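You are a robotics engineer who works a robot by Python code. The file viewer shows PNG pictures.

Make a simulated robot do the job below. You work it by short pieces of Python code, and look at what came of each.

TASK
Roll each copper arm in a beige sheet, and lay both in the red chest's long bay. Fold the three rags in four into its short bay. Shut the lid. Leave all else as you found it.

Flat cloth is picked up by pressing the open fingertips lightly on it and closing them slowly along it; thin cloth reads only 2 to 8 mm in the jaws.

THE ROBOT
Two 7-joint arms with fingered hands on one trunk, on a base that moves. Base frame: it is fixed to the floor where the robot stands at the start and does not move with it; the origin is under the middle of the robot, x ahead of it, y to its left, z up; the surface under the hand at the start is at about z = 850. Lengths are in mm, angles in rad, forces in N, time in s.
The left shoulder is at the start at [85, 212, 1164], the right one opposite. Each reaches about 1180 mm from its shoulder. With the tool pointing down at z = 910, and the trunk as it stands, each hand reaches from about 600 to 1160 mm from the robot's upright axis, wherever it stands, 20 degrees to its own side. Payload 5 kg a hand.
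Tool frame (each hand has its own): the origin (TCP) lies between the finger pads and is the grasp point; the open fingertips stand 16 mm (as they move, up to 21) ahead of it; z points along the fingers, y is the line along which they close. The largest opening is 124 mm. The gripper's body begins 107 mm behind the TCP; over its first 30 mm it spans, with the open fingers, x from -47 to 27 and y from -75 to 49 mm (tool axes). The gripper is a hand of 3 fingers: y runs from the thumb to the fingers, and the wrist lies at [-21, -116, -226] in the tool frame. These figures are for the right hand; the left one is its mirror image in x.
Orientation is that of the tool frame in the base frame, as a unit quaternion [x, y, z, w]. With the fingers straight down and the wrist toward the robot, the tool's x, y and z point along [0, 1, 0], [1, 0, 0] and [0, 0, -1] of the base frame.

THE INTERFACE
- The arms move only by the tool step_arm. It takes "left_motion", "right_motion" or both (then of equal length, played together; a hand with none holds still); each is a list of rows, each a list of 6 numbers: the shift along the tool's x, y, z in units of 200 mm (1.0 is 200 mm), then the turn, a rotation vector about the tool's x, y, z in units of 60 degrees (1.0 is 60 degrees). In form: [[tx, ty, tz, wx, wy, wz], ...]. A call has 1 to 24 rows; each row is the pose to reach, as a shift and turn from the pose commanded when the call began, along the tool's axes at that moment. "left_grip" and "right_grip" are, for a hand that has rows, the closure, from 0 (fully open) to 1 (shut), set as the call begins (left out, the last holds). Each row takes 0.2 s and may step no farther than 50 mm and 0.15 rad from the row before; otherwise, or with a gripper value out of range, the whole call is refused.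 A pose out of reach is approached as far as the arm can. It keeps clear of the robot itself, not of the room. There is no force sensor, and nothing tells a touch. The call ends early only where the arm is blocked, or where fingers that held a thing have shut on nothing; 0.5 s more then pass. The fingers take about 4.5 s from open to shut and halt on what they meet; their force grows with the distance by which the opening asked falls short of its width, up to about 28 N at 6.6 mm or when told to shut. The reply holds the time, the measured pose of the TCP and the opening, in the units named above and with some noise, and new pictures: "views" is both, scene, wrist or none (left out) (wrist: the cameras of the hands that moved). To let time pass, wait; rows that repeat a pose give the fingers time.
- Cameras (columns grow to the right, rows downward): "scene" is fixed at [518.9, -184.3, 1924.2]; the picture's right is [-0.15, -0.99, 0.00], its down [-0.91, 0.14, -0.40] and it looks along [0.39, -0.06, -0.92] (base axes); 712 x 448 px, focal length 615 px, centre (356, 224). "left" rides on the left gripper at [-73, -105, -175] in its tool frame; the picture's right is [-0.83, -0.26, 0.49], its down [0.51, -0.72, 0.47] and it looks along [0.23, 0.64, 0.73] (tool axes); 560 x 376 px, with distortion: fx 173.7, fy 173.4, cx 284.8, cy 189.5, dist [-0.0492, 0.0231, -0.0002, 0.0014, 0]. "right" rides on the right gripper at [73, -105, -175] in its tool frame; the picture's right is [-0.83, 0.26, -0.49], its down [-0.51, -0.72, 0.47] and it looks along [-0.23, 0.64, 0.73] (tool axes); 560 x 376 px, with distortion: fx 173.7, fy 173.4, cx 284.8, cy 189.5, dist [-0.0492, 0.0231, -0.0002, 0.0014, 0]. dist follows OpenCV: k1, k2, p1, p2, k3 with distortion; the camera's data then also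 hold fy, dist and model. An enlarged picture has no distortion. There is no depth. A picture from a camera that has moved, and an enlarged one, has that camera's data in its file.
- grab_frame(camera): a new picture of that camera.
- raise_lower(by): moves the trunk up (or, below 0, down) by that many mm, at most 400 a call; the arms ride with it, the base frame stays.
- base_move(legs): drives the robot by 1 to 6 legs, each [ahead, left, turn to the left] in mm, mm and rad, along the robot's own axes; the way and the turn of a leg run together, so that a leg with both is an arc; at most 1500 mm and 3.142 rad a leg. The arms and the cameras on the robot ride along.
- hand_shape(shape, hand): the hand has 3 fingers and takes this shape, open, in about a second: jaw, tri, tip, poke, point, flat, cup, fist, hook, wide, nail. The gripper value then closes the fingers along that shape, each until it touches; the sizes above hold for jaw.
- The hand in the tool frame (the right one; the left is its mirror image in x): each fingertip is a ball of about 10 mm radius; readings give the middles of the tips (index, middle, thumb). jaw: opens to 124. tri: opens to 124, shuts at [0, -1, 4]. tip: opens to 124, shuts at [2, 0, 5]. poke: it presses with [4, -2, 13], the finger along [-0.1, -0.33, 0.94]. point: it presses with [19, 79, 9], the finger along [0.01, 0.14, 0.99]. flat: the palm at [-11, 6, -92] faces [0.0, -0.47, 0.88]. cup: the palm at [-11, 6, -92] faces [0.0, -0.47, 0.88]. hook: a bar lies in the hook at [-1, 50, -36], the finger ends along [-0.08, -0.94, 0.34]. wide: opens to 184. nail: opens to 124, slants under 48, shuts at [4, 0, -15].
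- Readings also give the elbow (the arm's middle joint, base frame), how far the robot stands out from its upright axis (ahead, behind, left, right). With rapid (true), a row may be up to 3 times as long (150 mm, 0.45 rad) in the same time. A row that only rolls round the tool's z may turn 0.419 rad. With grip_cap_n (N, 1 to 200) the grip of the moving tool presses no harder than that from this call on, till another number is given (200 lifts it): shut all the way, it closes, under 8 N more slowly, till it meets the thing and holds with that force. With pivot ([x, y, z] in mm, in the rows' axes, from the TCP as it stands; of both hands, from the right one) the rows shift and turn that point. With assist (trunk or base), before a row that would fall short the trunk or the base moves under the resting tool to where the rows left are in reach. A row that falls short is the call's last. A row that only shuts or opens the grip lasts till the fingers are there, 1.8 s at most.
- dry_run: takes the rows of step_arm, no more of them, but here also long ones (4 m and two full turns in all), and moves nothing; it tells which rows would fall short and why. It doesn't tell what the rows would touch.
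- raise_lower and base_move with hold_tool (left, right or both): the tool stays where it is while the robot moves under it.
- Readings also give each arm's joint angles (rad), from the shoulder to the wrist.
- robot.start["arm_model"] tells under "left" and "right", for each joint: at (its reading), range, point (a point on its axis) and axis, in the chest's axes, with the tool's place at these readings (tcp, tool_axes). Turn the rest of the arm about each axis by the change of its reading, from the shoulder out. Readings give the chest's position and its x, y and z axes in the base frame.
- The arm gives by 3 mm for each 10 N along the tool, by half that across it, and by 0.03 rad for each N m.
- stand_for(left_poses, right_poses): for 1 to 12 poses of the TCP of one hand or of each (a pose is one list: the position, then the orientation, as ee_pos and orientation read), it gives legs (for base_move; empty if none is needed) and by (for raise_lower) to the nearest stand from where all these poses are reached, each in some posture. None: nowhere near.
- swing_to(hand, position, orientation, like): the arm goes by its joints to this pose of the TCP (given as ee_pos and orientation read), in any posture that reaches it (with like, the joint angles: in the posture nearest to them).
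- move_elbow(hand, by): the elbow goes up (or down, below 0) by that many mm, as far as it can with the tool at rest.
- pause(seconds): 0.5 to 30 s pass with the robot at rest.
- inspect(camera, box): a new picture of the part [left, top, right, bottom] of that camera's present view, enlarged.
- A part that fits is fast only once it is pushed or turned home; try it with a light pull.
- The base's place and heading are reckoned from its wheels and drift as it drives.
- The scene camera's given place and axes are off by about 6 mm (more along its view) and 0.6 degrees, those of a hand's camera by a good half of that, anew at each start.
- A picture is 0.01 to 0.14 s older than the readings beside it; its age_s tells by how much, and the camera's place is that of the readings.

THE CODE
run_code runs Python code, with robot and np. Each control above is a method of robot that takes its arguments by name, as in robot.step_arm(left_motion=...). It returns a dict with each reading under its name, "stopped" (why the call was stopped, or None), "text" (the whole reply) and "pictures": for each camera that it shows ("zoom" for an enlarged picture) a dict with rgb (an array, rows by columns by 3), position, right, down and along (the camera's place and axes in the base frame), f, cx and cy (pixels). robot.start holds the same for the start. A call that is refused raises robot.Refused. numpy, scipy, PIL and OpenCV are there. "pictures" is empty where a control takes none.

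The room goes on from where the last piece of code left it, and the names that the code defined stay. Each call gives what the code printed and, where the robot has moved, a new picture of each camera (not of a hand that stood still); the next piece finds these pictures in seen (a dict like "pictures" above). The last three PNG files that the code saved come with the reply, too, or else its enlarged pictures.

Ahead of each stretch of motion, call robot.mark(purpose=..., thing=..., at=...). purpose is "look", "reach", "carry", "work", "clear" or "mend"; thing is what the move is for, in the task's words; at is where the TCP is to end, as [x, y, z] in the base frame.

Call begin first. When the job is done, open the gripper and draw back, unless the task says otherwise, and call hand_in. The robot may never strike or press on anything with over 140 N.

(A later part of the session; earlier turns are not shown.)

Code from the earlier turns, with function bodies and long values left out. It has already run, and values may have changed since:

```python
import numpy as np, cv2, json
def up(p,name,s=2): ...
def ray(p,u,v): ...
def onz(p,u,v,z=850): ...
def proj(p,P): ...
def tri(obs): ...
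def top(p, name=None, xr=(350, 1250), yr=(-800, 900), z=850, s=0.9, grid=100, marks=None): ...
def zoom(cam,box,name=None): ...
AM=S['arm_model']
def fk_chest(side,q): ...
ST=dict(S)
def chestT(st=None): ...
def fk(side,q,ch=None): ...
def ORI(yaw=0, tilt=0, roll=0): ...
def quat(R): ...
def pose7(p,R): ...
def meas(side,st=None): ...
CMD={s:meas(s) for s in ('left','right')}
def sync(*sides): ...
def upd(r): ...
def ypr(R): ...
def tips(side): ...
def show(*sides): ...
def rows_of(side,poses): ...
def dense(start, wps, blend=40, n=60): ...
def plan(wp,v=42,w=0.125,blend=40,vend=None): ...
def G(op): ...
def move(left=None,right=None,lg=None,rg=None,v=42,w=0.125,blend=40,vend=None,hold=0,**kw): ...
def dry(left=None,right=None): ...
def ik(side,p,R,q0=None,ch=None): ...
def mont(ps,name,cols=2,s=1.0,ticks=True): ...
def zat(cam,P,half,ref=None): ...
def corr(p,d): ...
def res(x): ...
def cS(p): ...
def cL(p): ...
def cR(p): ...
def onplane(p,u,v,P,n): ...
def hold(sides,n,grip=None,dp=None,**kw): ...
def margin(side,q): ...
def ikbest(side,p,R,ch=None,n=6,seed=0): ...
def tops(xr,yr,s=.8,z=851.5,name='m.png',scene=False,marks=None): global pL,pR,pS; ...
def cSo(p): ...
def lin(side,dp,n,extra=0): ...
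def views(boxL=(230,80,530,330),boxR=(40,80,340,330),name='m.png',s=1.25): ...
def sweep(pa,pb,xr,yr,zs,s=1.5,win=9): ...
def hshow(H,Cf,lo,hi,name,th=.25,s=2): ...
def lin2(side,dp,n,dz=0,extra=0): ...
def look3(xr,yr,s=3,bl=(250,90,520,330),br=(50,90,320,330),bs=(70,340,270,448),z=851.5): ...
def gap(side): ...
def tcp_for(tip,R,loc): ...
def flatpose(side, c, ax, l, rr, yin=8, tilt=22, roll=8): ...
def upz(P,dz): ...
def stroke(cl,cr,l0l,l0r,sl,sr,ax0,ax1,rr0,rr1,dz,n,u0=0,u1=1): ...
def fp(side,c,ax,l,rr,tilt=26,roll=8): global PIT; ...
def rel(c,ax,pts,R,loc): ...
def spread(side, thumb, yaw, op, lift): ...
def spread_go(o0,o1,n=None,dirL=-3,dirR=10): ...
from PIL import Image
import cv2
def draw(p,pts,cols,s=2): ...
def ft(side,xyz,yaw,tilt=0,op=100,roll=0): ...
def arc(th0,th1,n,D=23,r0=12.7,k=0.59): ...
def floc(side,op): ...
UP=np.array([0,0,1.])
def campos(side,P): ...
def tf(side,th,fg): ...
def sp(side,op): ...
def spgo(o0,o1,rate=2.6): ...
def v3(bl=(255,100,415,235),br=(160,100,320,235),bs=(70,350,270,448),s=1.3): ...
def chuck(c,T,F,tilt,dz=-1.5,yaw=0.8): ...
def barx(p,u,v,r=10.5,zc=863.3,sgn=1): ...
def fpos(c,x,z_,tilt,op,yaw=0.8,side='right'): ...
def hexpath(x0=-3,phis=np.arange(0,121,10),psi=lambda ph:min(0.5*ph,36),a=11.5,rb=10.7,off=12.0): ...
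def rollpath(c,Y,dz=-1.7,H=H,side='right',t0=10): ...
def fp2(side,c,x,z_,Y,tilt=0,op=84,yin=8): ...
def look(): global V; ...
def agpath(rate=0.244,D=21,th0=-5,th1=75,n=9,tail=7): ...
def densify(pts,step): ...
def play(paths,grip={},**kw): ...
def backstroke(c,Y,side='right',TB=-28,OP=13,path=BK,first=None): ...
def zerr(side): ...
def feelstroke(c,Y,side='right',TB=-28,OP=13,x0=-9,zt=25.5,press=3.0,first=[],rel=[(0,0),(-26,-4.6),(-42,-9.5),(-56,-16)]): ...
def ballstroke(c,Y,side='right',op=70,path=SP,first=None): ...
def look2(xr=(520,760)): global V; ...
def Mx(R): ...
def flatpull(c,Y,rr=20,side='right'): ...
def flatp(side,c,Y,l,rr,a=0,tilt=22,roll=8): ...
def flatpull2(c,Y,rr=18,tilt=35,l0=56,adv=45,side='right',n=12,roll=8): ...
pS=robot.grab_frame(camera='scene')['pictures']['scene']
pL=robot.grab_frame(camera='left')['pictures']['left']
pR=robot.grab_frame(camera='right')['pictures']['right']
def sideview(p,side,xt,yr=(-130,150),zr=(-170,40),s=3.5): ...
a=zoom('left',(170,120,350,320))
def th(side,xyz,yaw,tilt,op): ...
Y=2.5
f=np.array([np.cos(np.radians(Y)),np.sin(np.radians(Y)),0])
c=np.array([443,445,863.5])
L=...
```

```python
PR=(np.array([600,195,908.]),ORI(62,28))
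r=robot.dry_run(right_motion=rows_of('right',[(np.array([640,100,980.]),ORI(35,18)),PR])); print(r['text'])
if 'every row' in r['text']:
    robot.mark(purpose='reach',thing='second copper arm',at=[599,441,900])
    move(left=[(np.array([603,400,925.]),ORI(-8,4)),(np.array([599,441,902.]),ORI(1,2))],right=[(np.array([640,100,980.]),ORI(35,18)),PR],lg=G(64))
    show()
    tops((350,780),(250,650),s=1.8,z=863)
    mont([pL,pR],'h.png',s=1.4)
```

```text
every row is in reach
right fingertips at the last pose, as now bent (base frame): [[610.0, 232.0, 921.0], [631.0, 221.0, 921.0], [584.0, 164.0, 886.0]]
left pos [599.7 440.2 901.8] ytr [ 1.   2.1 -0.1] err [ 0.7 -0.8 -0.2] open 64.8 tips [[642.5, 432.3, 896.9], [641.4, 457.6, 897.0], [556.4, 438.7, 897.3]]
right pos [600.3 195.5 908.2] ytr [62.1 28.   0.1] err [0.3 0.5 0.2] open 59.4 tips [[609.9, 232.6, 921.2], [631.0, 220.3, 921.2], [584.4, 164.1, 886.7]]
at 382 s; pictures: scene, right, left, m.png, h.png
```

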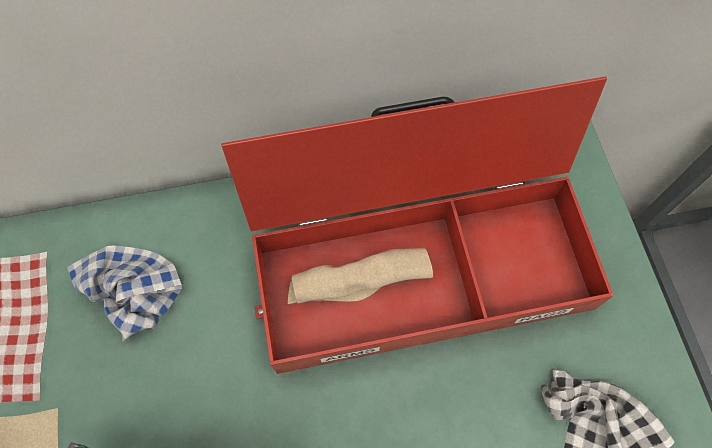

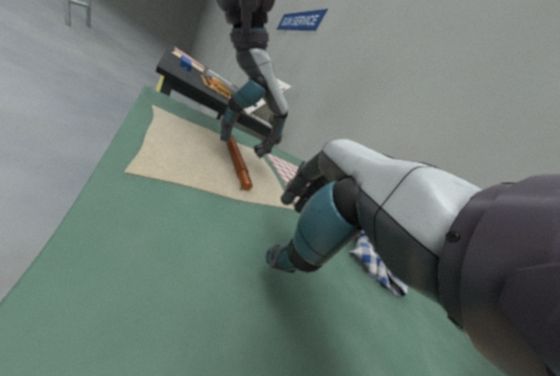

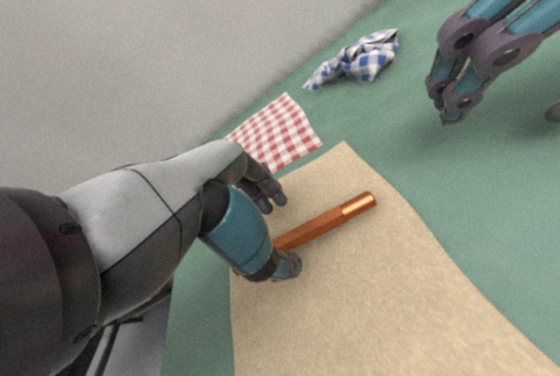

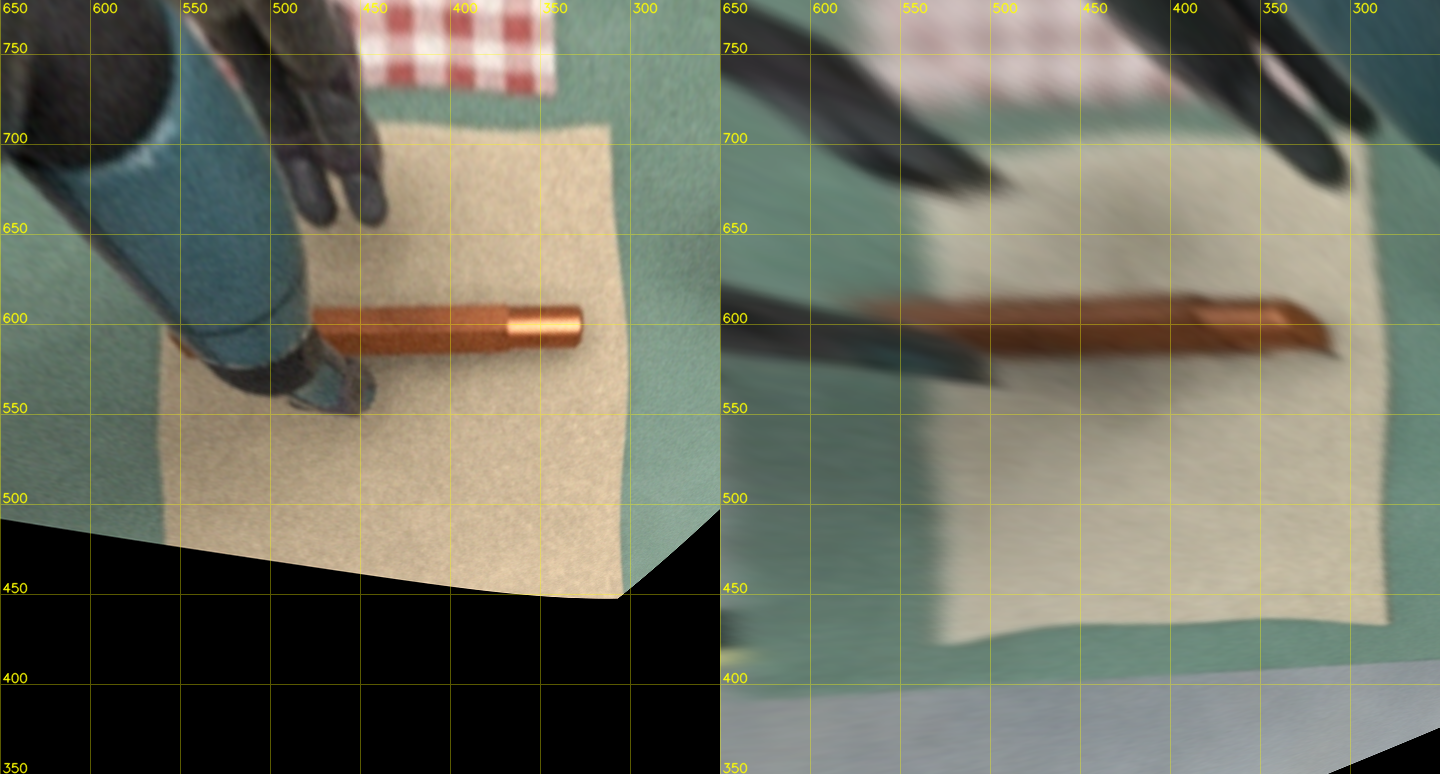

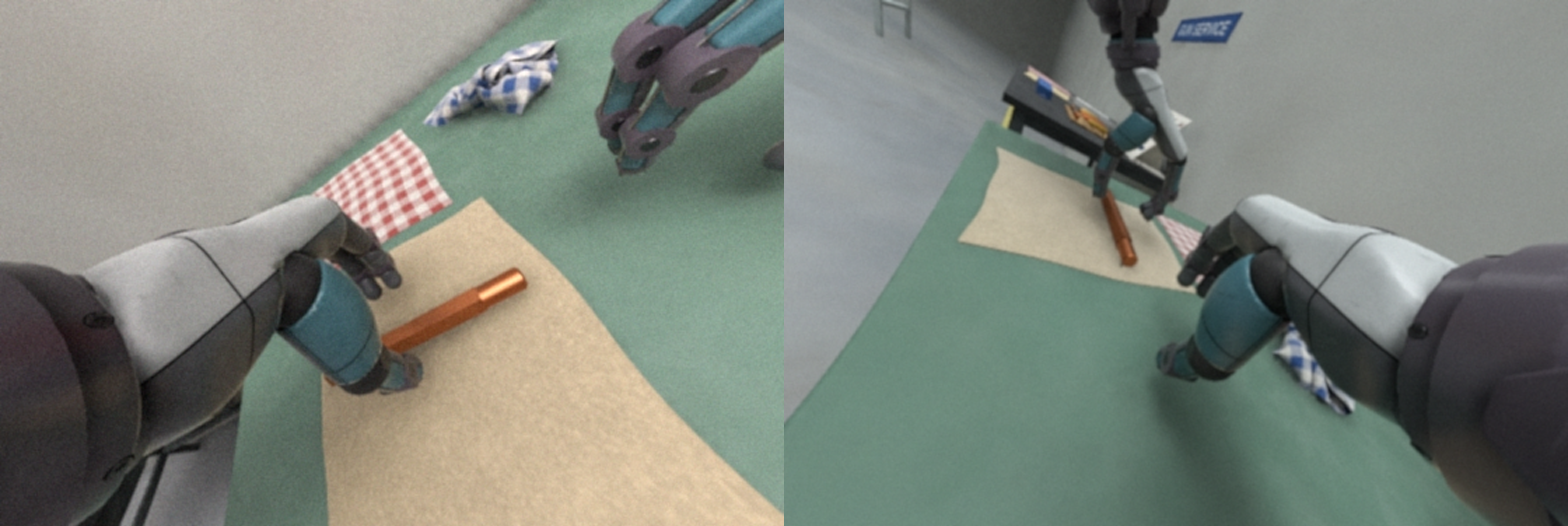

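```python
def side(p,y0,xr,zr,s=4,name=None,grid=10,yaw=0):
    W=int((xr[1]-xr[0])*s);H=int((zr[1]-zr[0])*s)
    xx=xr[0]+(np.arange(W)+.5)/s; zz=zr[1]-(np.arange(H)+.5)/s
    X,Z=np.meshgrid(xx,zz)
    uv=proj(p,np.stack([X,y0+(X-np.mean(xr))*np.tan(np.radians(yaw)),Z],-1)).astype(np.float32)
    im=cv2.remap(np.ascontiguousarray(p['rgb']),uv[...,0],uv[...,1],cv2.INTER_CUBIC); ov=im.copy()
    for x in range(int(np.ceil(xr[0]/grid))*grid,int(xr[1])+1,grid):
        c_=int((x-xr[0])*s); cv2.line(ov,(c_,0),(c_,H),(255,255,0),1)
    for z in range(int(np.ceil(zr[0]/grid))*grid,int(zr[1])+1,grid):
        r=int((zr[1]-z)*s); cv2.line(ov,(0,r),(W,r),(255,255,0),1)
    im=cv2.addWeighted(ov,.2,im,.8,0)
    for x in range(int(np.ceil(xr[0]/20))*20,int(xr[1])+1,20): cv2.putText(im,str(x),(int((x-xr[0])*s)+2,12),0,.4,(255,255,0),1)
    for z in range(int(np.ceil(zr[0]/20))*20,int(zr[1])+1,20): cv2.putText(im,str(z),(2,int((zr[1]-z)*s)-2),0,.4,(255,255,0),1)
    if name: Image.fromarray(im).save(name)
    return im
a=cR(zoom('right',(195,50,315,200)))
side(a,440,(510,700),(840,1040),s=4,name='s.png')
b=cR(zoom('right',(70,70,310,230)))
l=cL(zoom('left',(220,130,400,290)))
mont([top(b,None,xr=(380,740),yr=(270,620),z=852,s=2,grid=20),top(l,None,xr=(540,660),yr=(300,580),z=863.5,s=2.5,grid=20)],'m.png')
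```

```text
at 382 s; pictures: s.png, m.png
```

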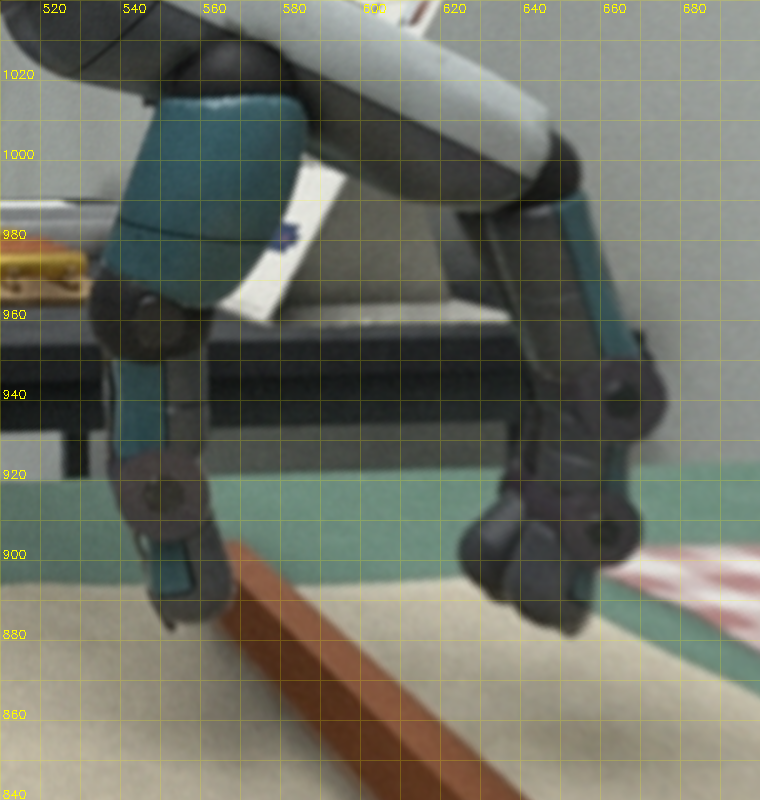

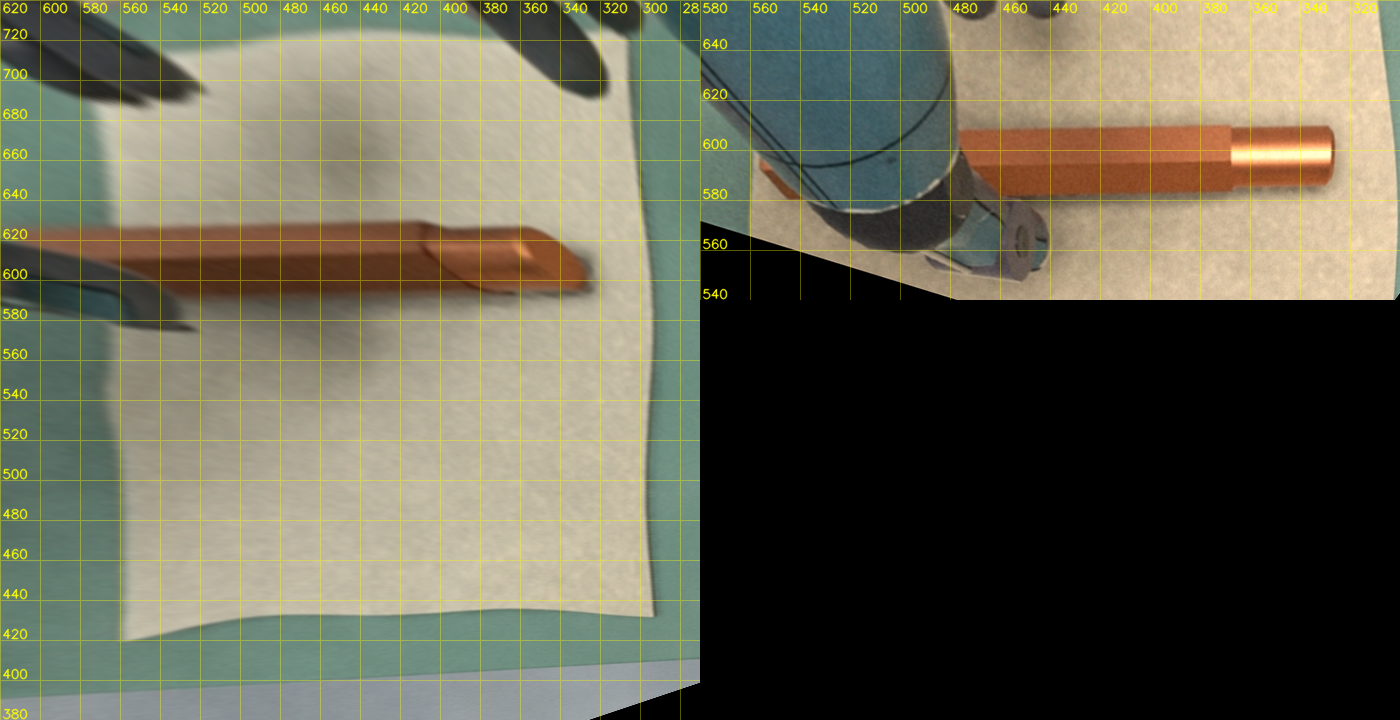

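```python
Rg=ORI(1.5,1)
robot.mark(purpose='work',thing='beige sheet',at=[540,439,864])
move(left=[(np.array([596.5,441,880.]),Rg),(np.array([596.5,441,864.5]),Rg)],lg=G(46),v=10,blend=5)
show('left')
e=zerr('left'); z0=864.5+np.clip(e-1.8,-2.5,2)
move(left=[(np.array([595,441,z0]),Rg),(np.array([540.5,439,z0]),ORI(2.5,1))],v=14,blend=2)
show('left')
b=cR(zoom('right',(50,70,290,230)))
l=cL(zoom('left',(220,130,400,290)))
mont([top(b,None,xr=(340,700),yr=(270,620),z=852,s=2,grid=20),top(l,None,xr=(480,600),yr=(300,580),z=863.5,s=2.5,grid=20)],'m.png')
Image.fromarray(b['rgb']).save('h.png')
```

```text
left pos [597.6 439.6 866.3] ytr [ 1.3  1.4 -0.2] err [ 1.1 -1.4  1.8] open 47.0 tips [[630.5, 432.8, 861.7], [628.5, 456.1, 861.7], [563.4, 438.6, 863.8]]
left pos [541.4 437.7 866.4] ytr [ 2.4  1.3 -0.4] err [ 0.9 -1.3  1.9] open 42.4 tips [[573.3, 431.5, 862.1], [572.0, 454.8, 861.7], [509.7, 435.7, 862.9]]
at 385 s; pictures: scene, left, m.png, h.png
```

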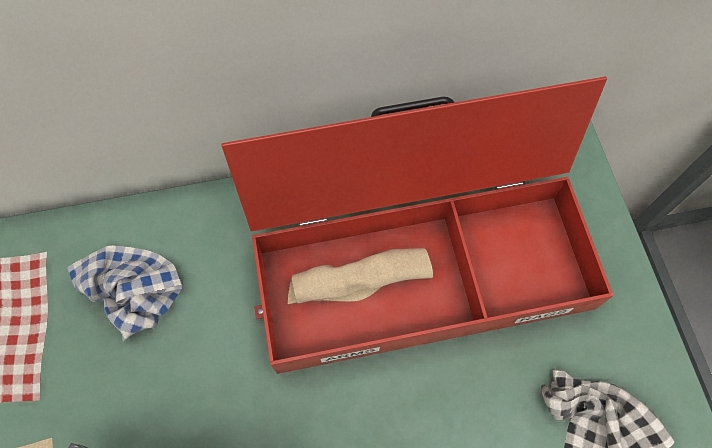

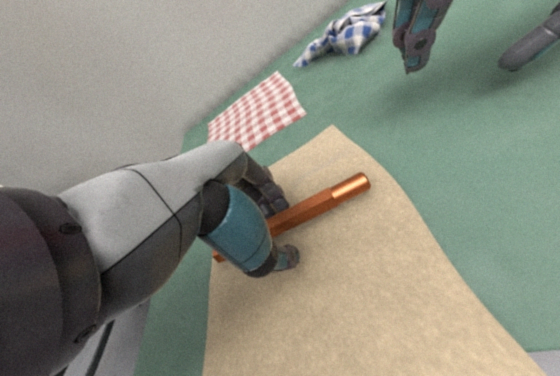

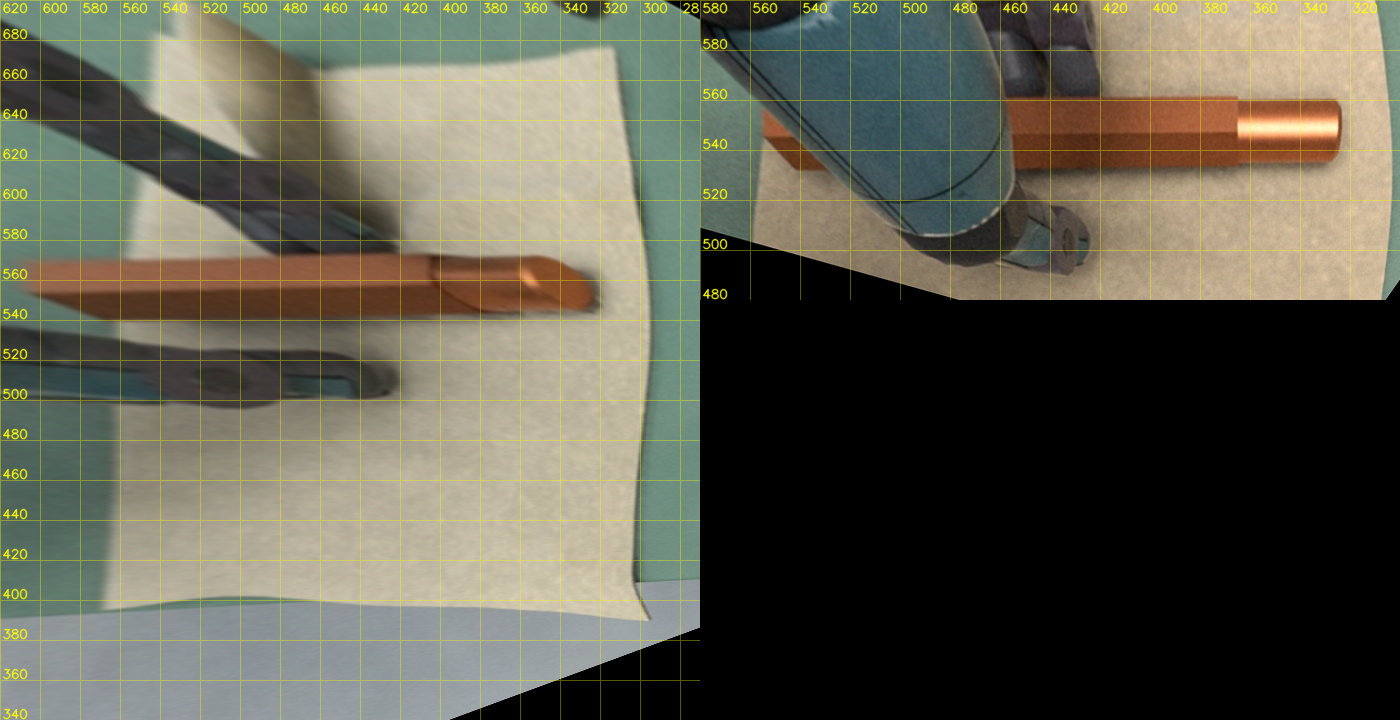

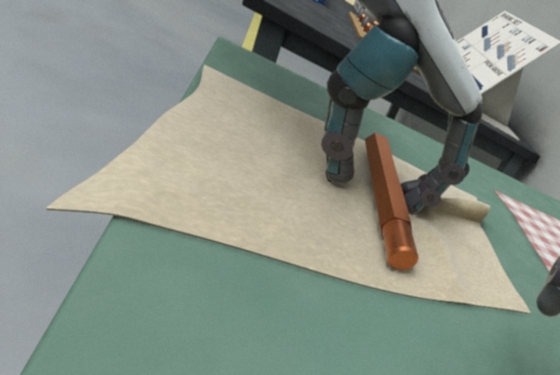

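```python
a=zoom('right',(60,80,180,180)); b=zoom('right',(170,110,290,220)); l=zoom('left',(190,170,560,376)); 
mont([a,b],'h.png',s=1.4)
Image.fromarray(cv2.resize(l['rgb'],None,fx=2,fy=2,interpolation=cv2.INTER_CUBIC)).save('s.png')
tops((340,720),(250,650),s=1.8,z=852)
```

```text
at 385 s; pictures: h.png, s.png, m.png
```

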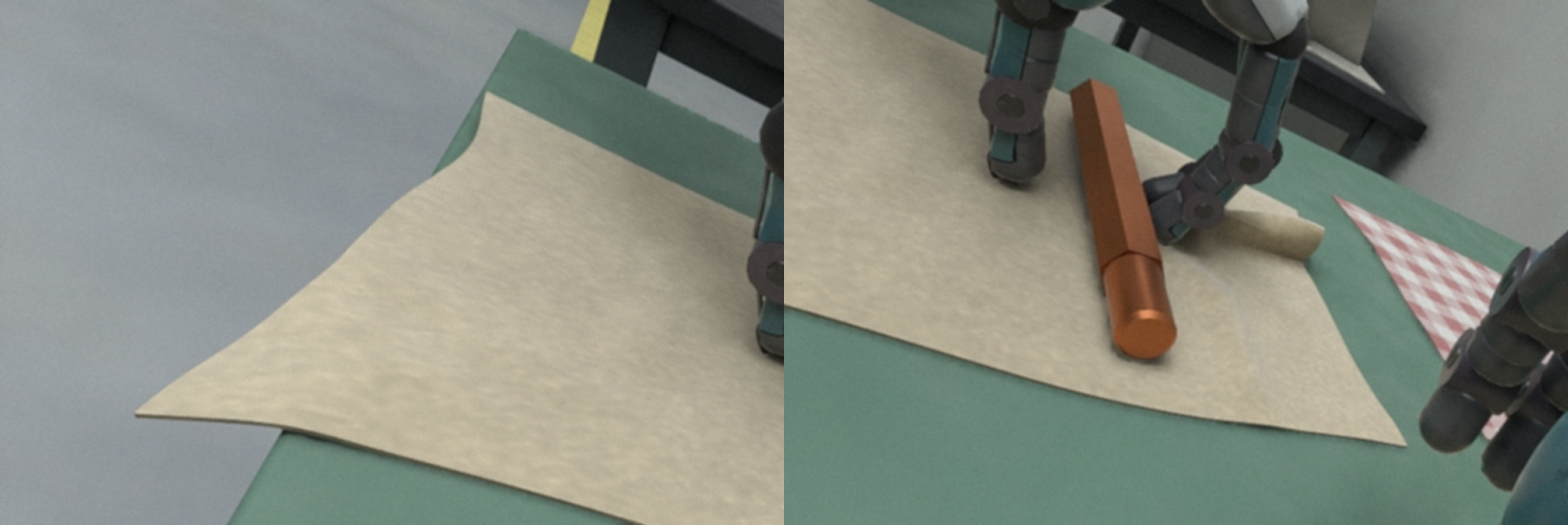

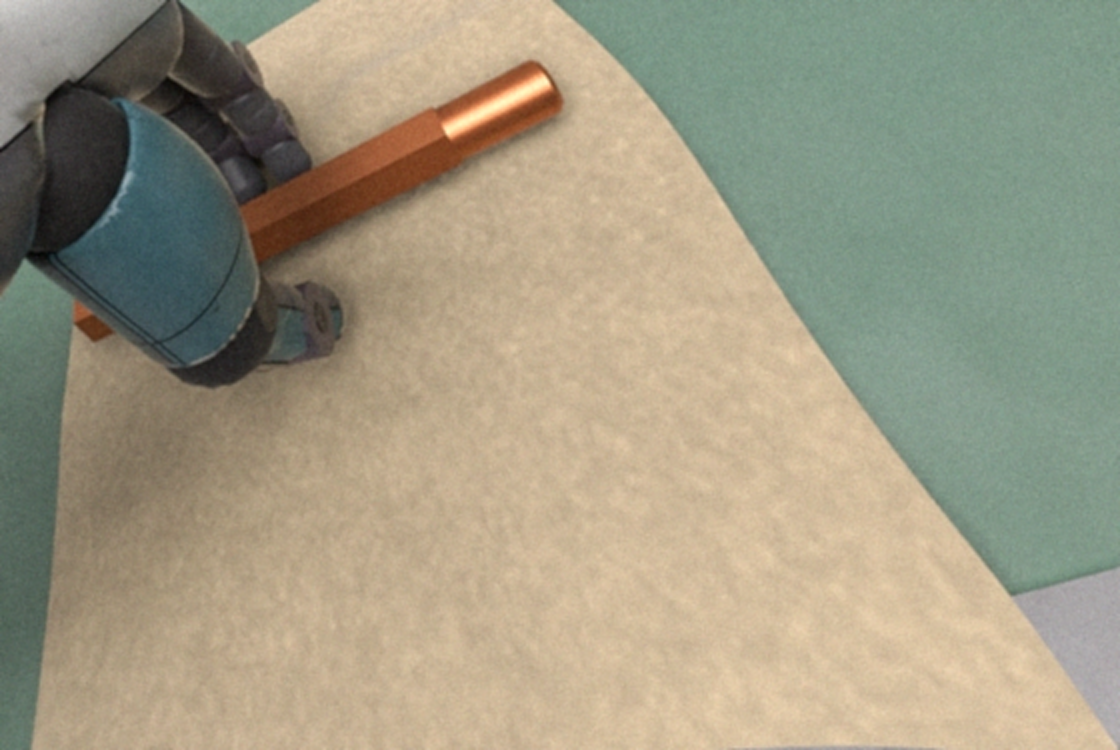

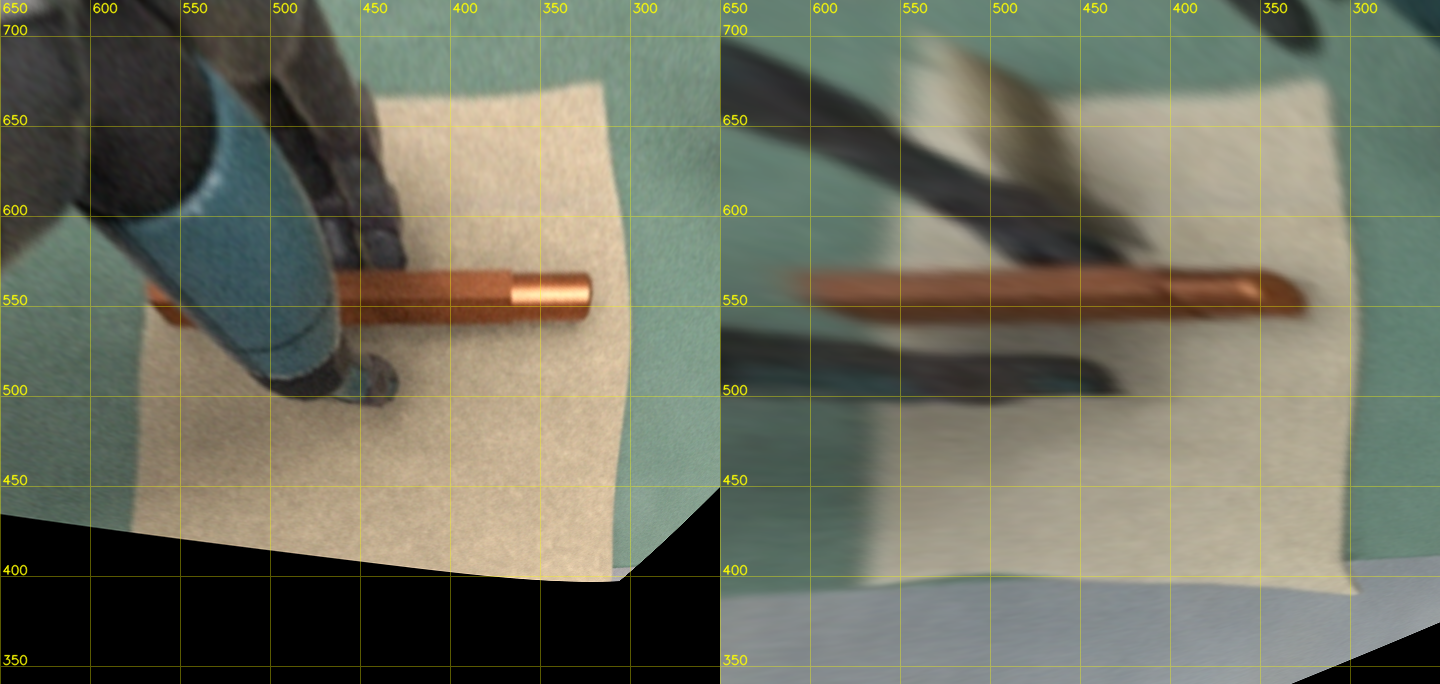

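```python
Rg=ORI(0,2)
robot.mark(purpose='reach',thing='second copper arm',at=[546,440,867])
P=(np.array([545.5,440,867.3]),Rg)
play({'left':[(np.array([541,439.3,867.3]),ORI(1.5,1.5)),P]})
play({'left':[P]},{'left':1.0}); show('left')
robot.mark(purpose='carry',thing='second copper arm',at=[461,440,867])
move(left=[upz(P,10)],v=8); show('left')
b=cR(zoom('right',(130,70,290,210))); Image.fromarray(cv2.resize(b['rgb'],None,fx=1.6,fy=1.6)).save('h.png')
```

```text
left pos [546.2 439.8 867.2] ytr [ 0.   1.9 -0.4] err [ 0.7 -0.2 -0.1] open 22.4 tips [[569.8, 430.9, 862.8], [568.8, 455.9, 864.0], [527.5, 439.0, 864.3]]
left pos [547.1 439.2 873.6] ytr [ 0.   1.7 -0.4] err [ 1.6 -0.8 -3.7] open 21.3 tips [[570.6, 430.3, 869.2], [569.6, 454.8, 870.1], [528.4, 438.4, 870.7]]
at 390 s; pictures: scene, left, h.png
```

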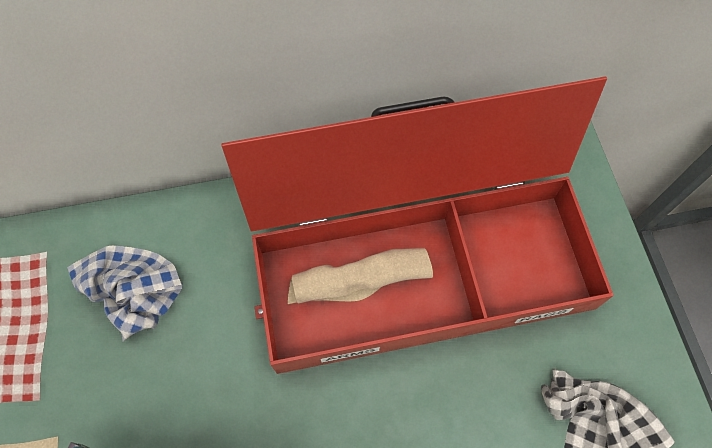

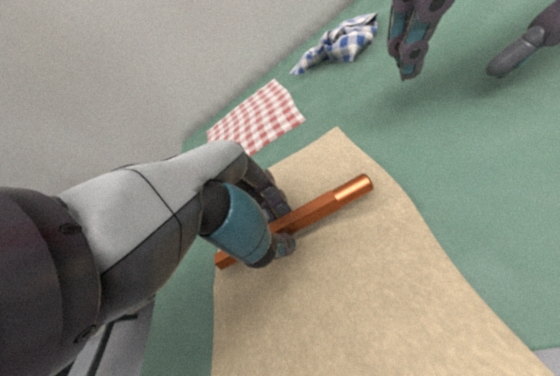

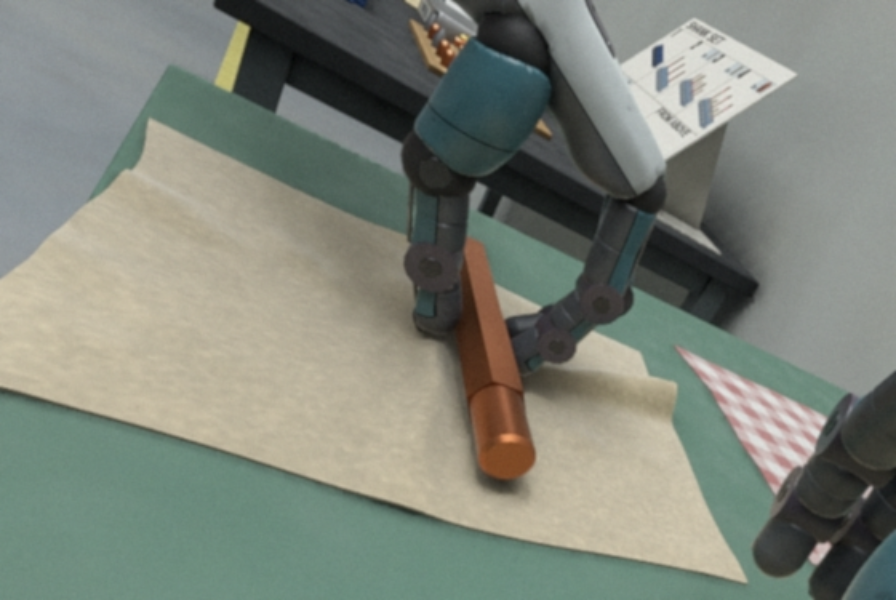

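```python
a=zoom('right',(190,130,260,190)); l=zoom('left',(230,190,330,285)); 
mont([a,l],'h.png',s=1.5)
tops((340,720),(250,650),s=1.8,z=852)
```

```text
at 390 s; pictures: h.png, m.png
```

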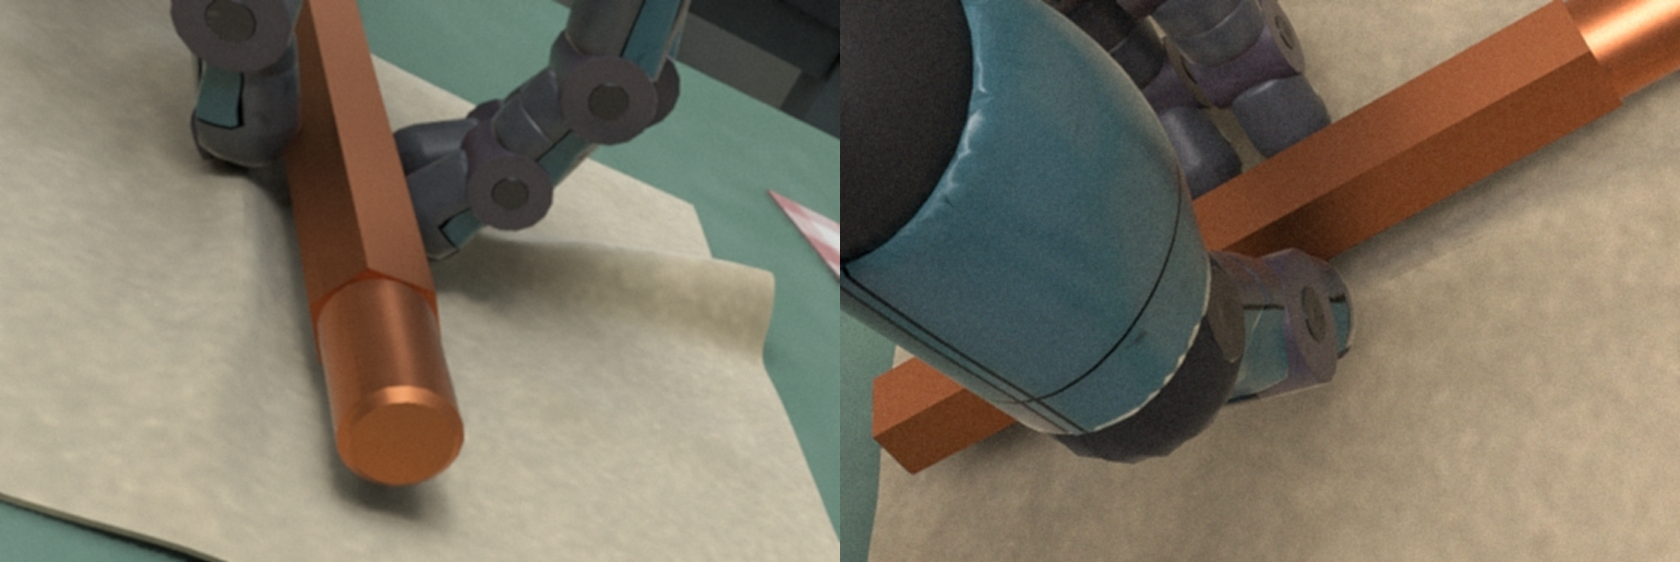

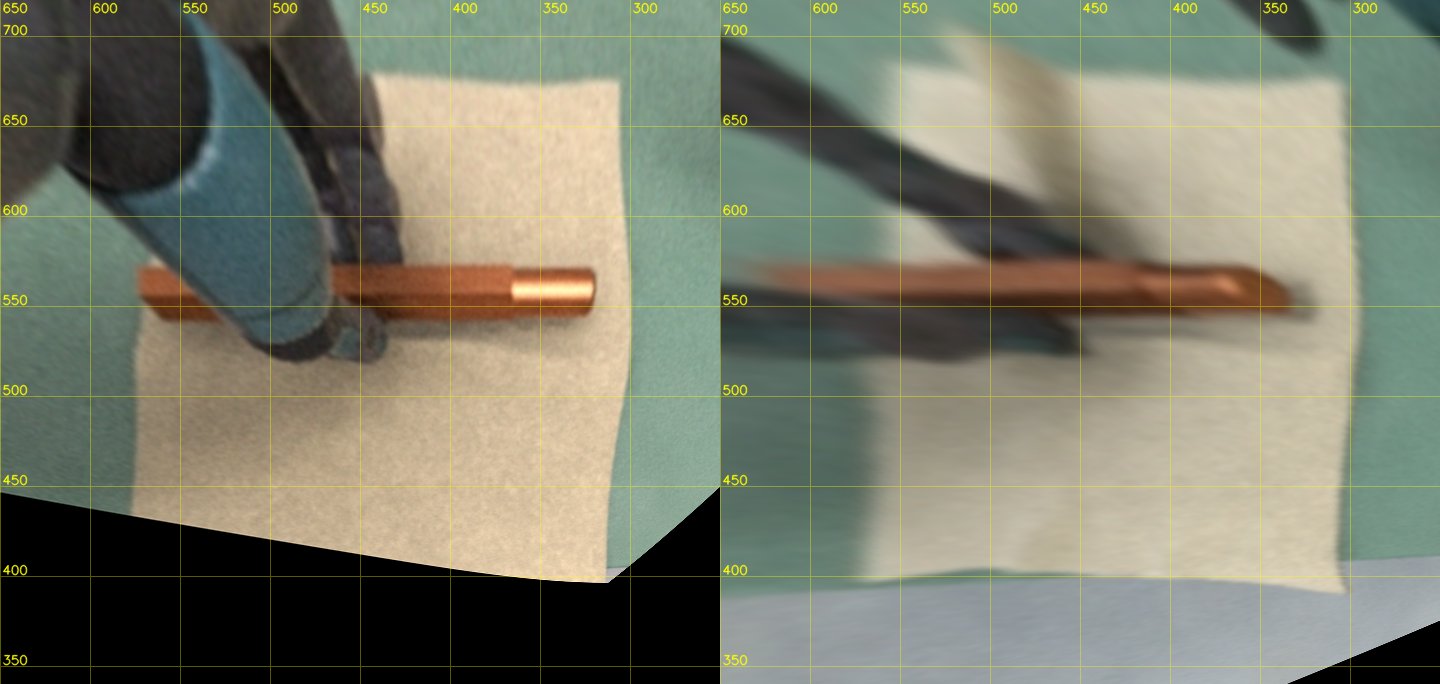

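```python
move(left=[(np.array([535,440,884.]),Rg),(np.array([470,441,884.]),Rg),(np.array([461,441,876.]),Rg),(np.array([461,441,864.3]),ORI(0,1.5))],v=18,blend=8,vend=0.25)
show('left')
b=cR(zoom('right',(60,70,240,210)))
l=cL(zoom('left',(200,150,460,376)))
mont([top(l,None,xr=(340,560),yr=(270,620),z=852,s=2,grid=20),top(b,None,xr=(340,560),yr=(270,620),z=852,s=2,grid=20)],'m.png')
Image.fromarray(cv2.resize(b['rgb'],None,fx=1.6,fy=1.6)).save('h.png')
```

```text
left pos [462.2 440.9 866.9] ytr [ 0.1  1.7 -0.2] err [ 1.2 -0.1  2.6] open 21.6 tips [[485.8, 432.0, 862.4], [484.7, 456.5, 863.4], [443.5, 440.1, 864.0]]
at 392 s; pictures: scene, left, m.png, h.png
```

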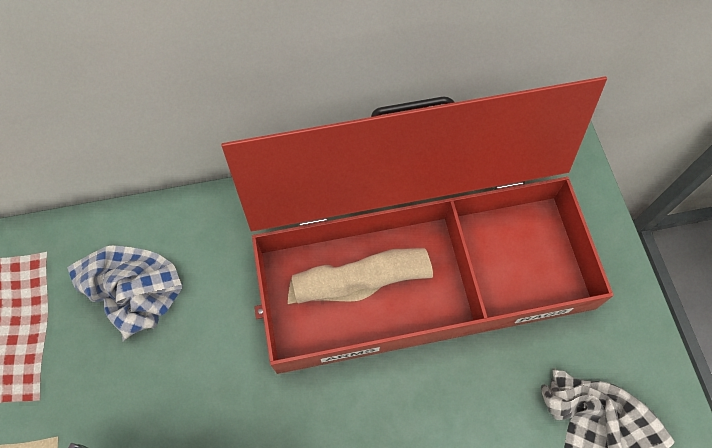

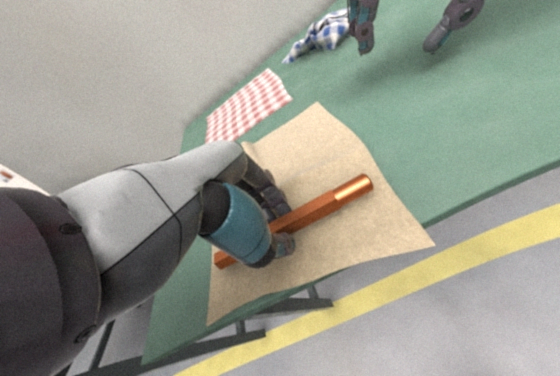

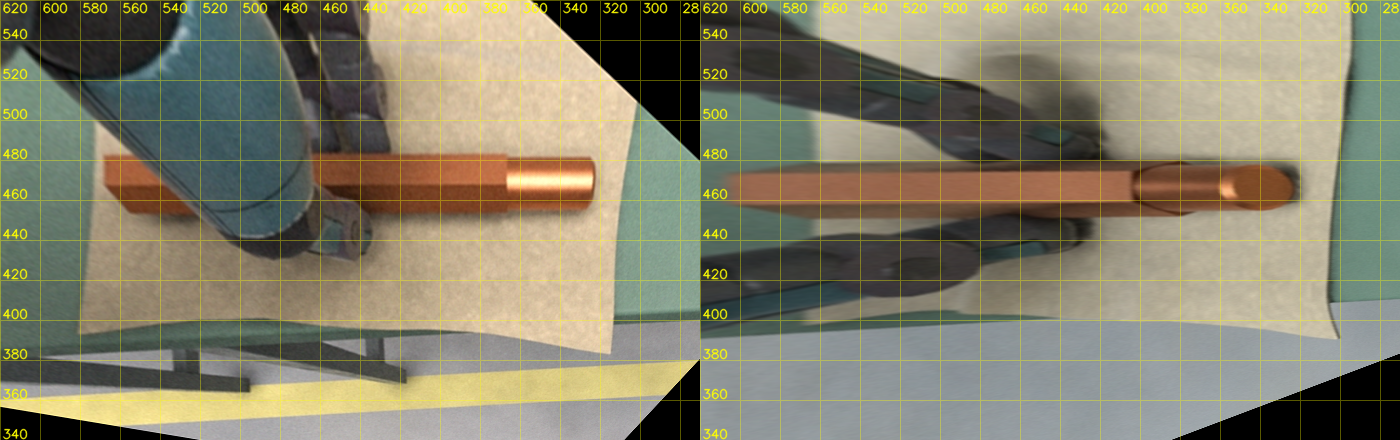

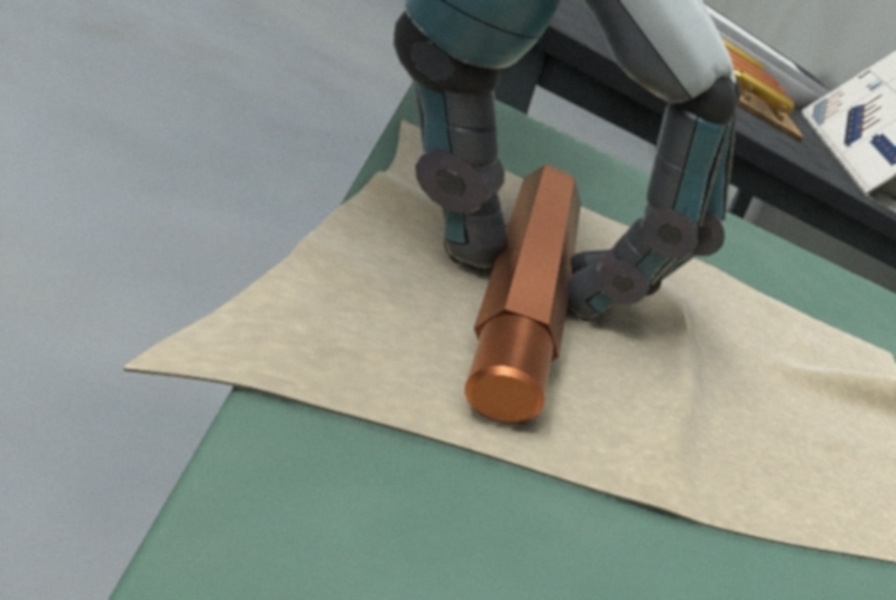

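```python
robot.mark(purpose='work',thing='beige sheet',at=[436,441,865])
move(left=[(np.array([436,441,864.3]),ORI(1,1.5))],v=7)
show('left')
def look2(xr=(340,560),bl=(200,150,460,376),br=(60,70,240,210),z=852):
    global b,l
    b=cR(zoom('right',br)); l=cL(zoom('left',bl))
    mont([top(l,None,xr=xr,yr=(270,620),z=z,s=2,grid=20),top(b,None,xr=xr,yr=(270,620),z=z,s=2,grid=20)],'m.png')
    mont([l,b],'h.png',s=1.45)
look2()
```

```text
left pos [437.5 440.1 866.7] ytr [ 0.9  1.6 -0.2] err [ 1.5 -0.9  2.4] open 21.6 tips [[461.2, 431.6, 862.2], [459.7, 456.1, 863.2], [418.7, 440.3, 863.4]]
at 393 s; pictures: scene, left, m.png, h.png
```

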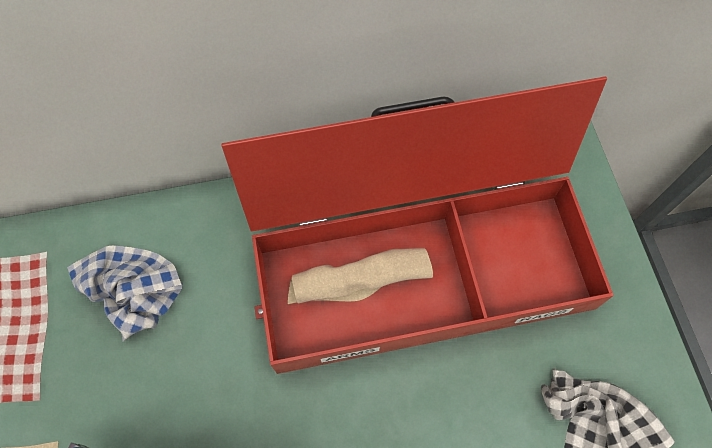

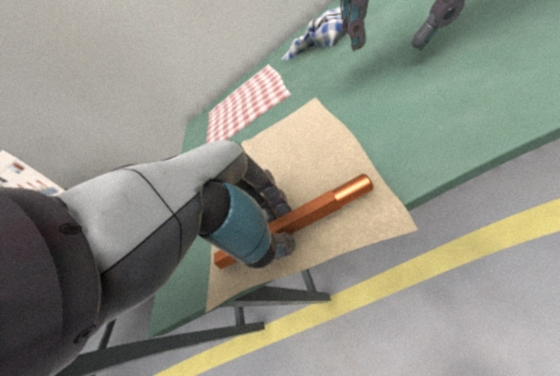

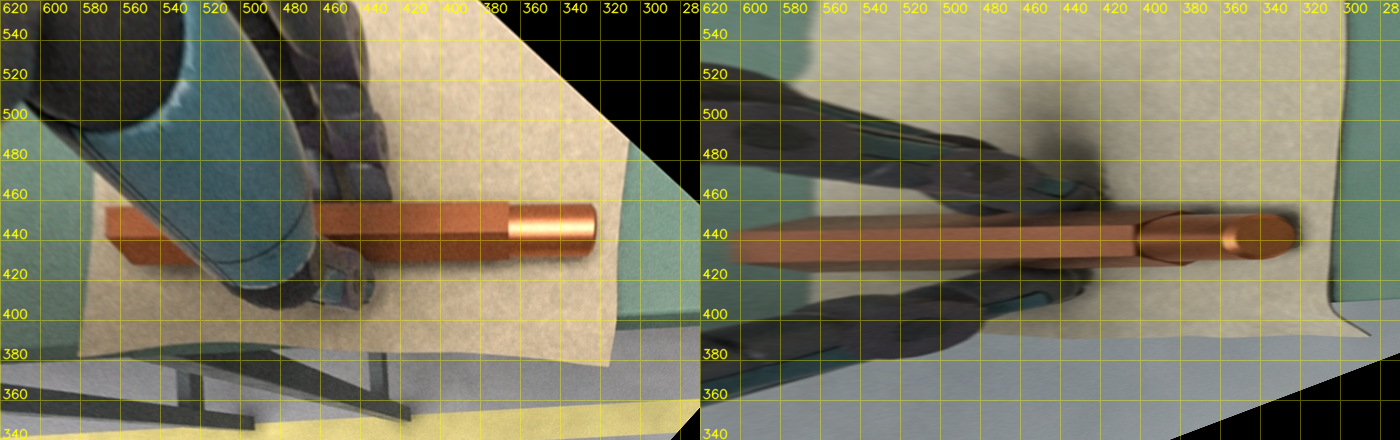

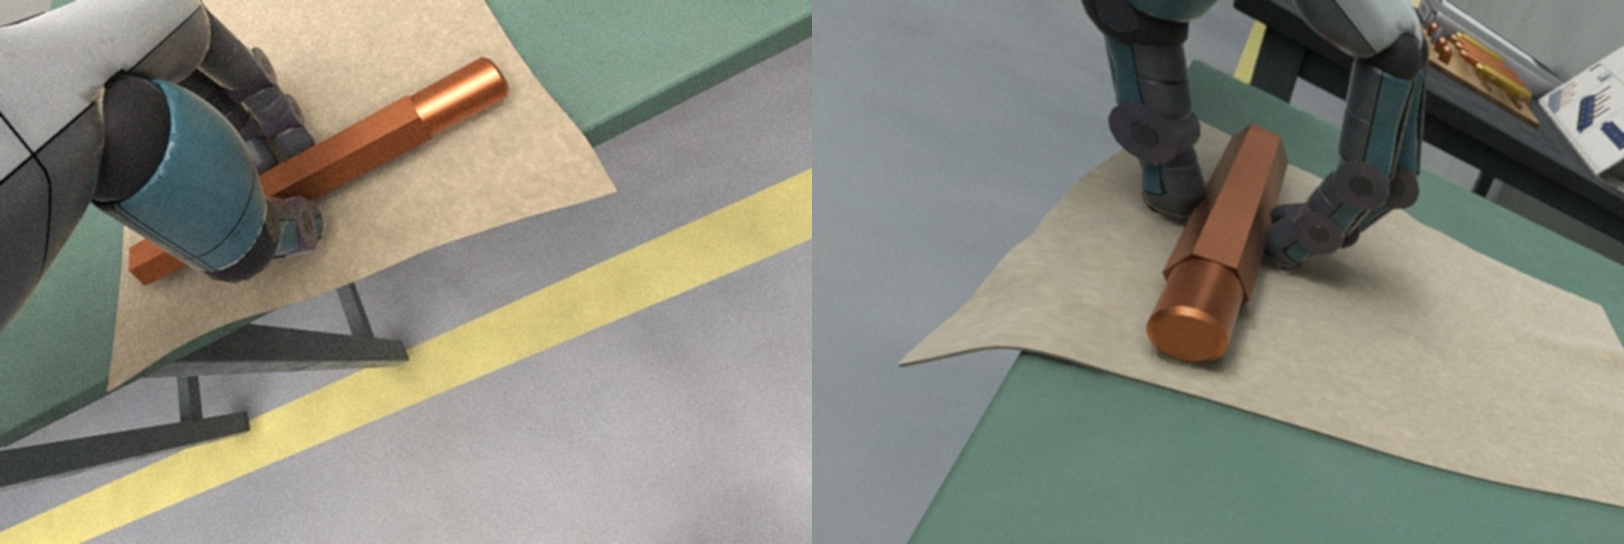

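```python
Rg=ORI(1,1.5)
robot.mark(purpose='mend',thing='second copper arm',at=[448,441,867])
move(left=[(np.array([436.5,441,877.]),Rg),(np.array([447.5,441,877.]),Rg),(np.array([447.5,441,867.5]),Rg)],v=9,blend=4)
P=CMD['left']
play({'left':[P]},{'left':G(40)}); show('left')
robot.mark(purpose='work',thing='beige sheet',at=[433,441,865])
move(left=[(np.array([447.5,441,863.8]),ORI(1,2.5)),(np.array([432,440.5,863.8]),ORI(1,2.5))],v=6,blend=1)
show('left')
look2()
```

```text
left pos [448.4 440.4 866.2] ytr [ 1.   1.5 -0.1] err [ 0.9 -0.6 -1.3] open 42.4 tips [[478.6, 433.1, 861.2], [478.6, 456.3, 861.4], [417.5, 439.1, 863.3]]
left pos [434.4 439.4 865.9] ytr [ 0.8  2.4 -0.4] err [ 2.4 -1.1  2.1] open 40.5 tips [[465.5, 431.2, 862.1], [464.7, 455.2, 861.5], [405.3, 439.0, 862.4]]
at 398 s; pictures: scene, left, m.png, h.png
```

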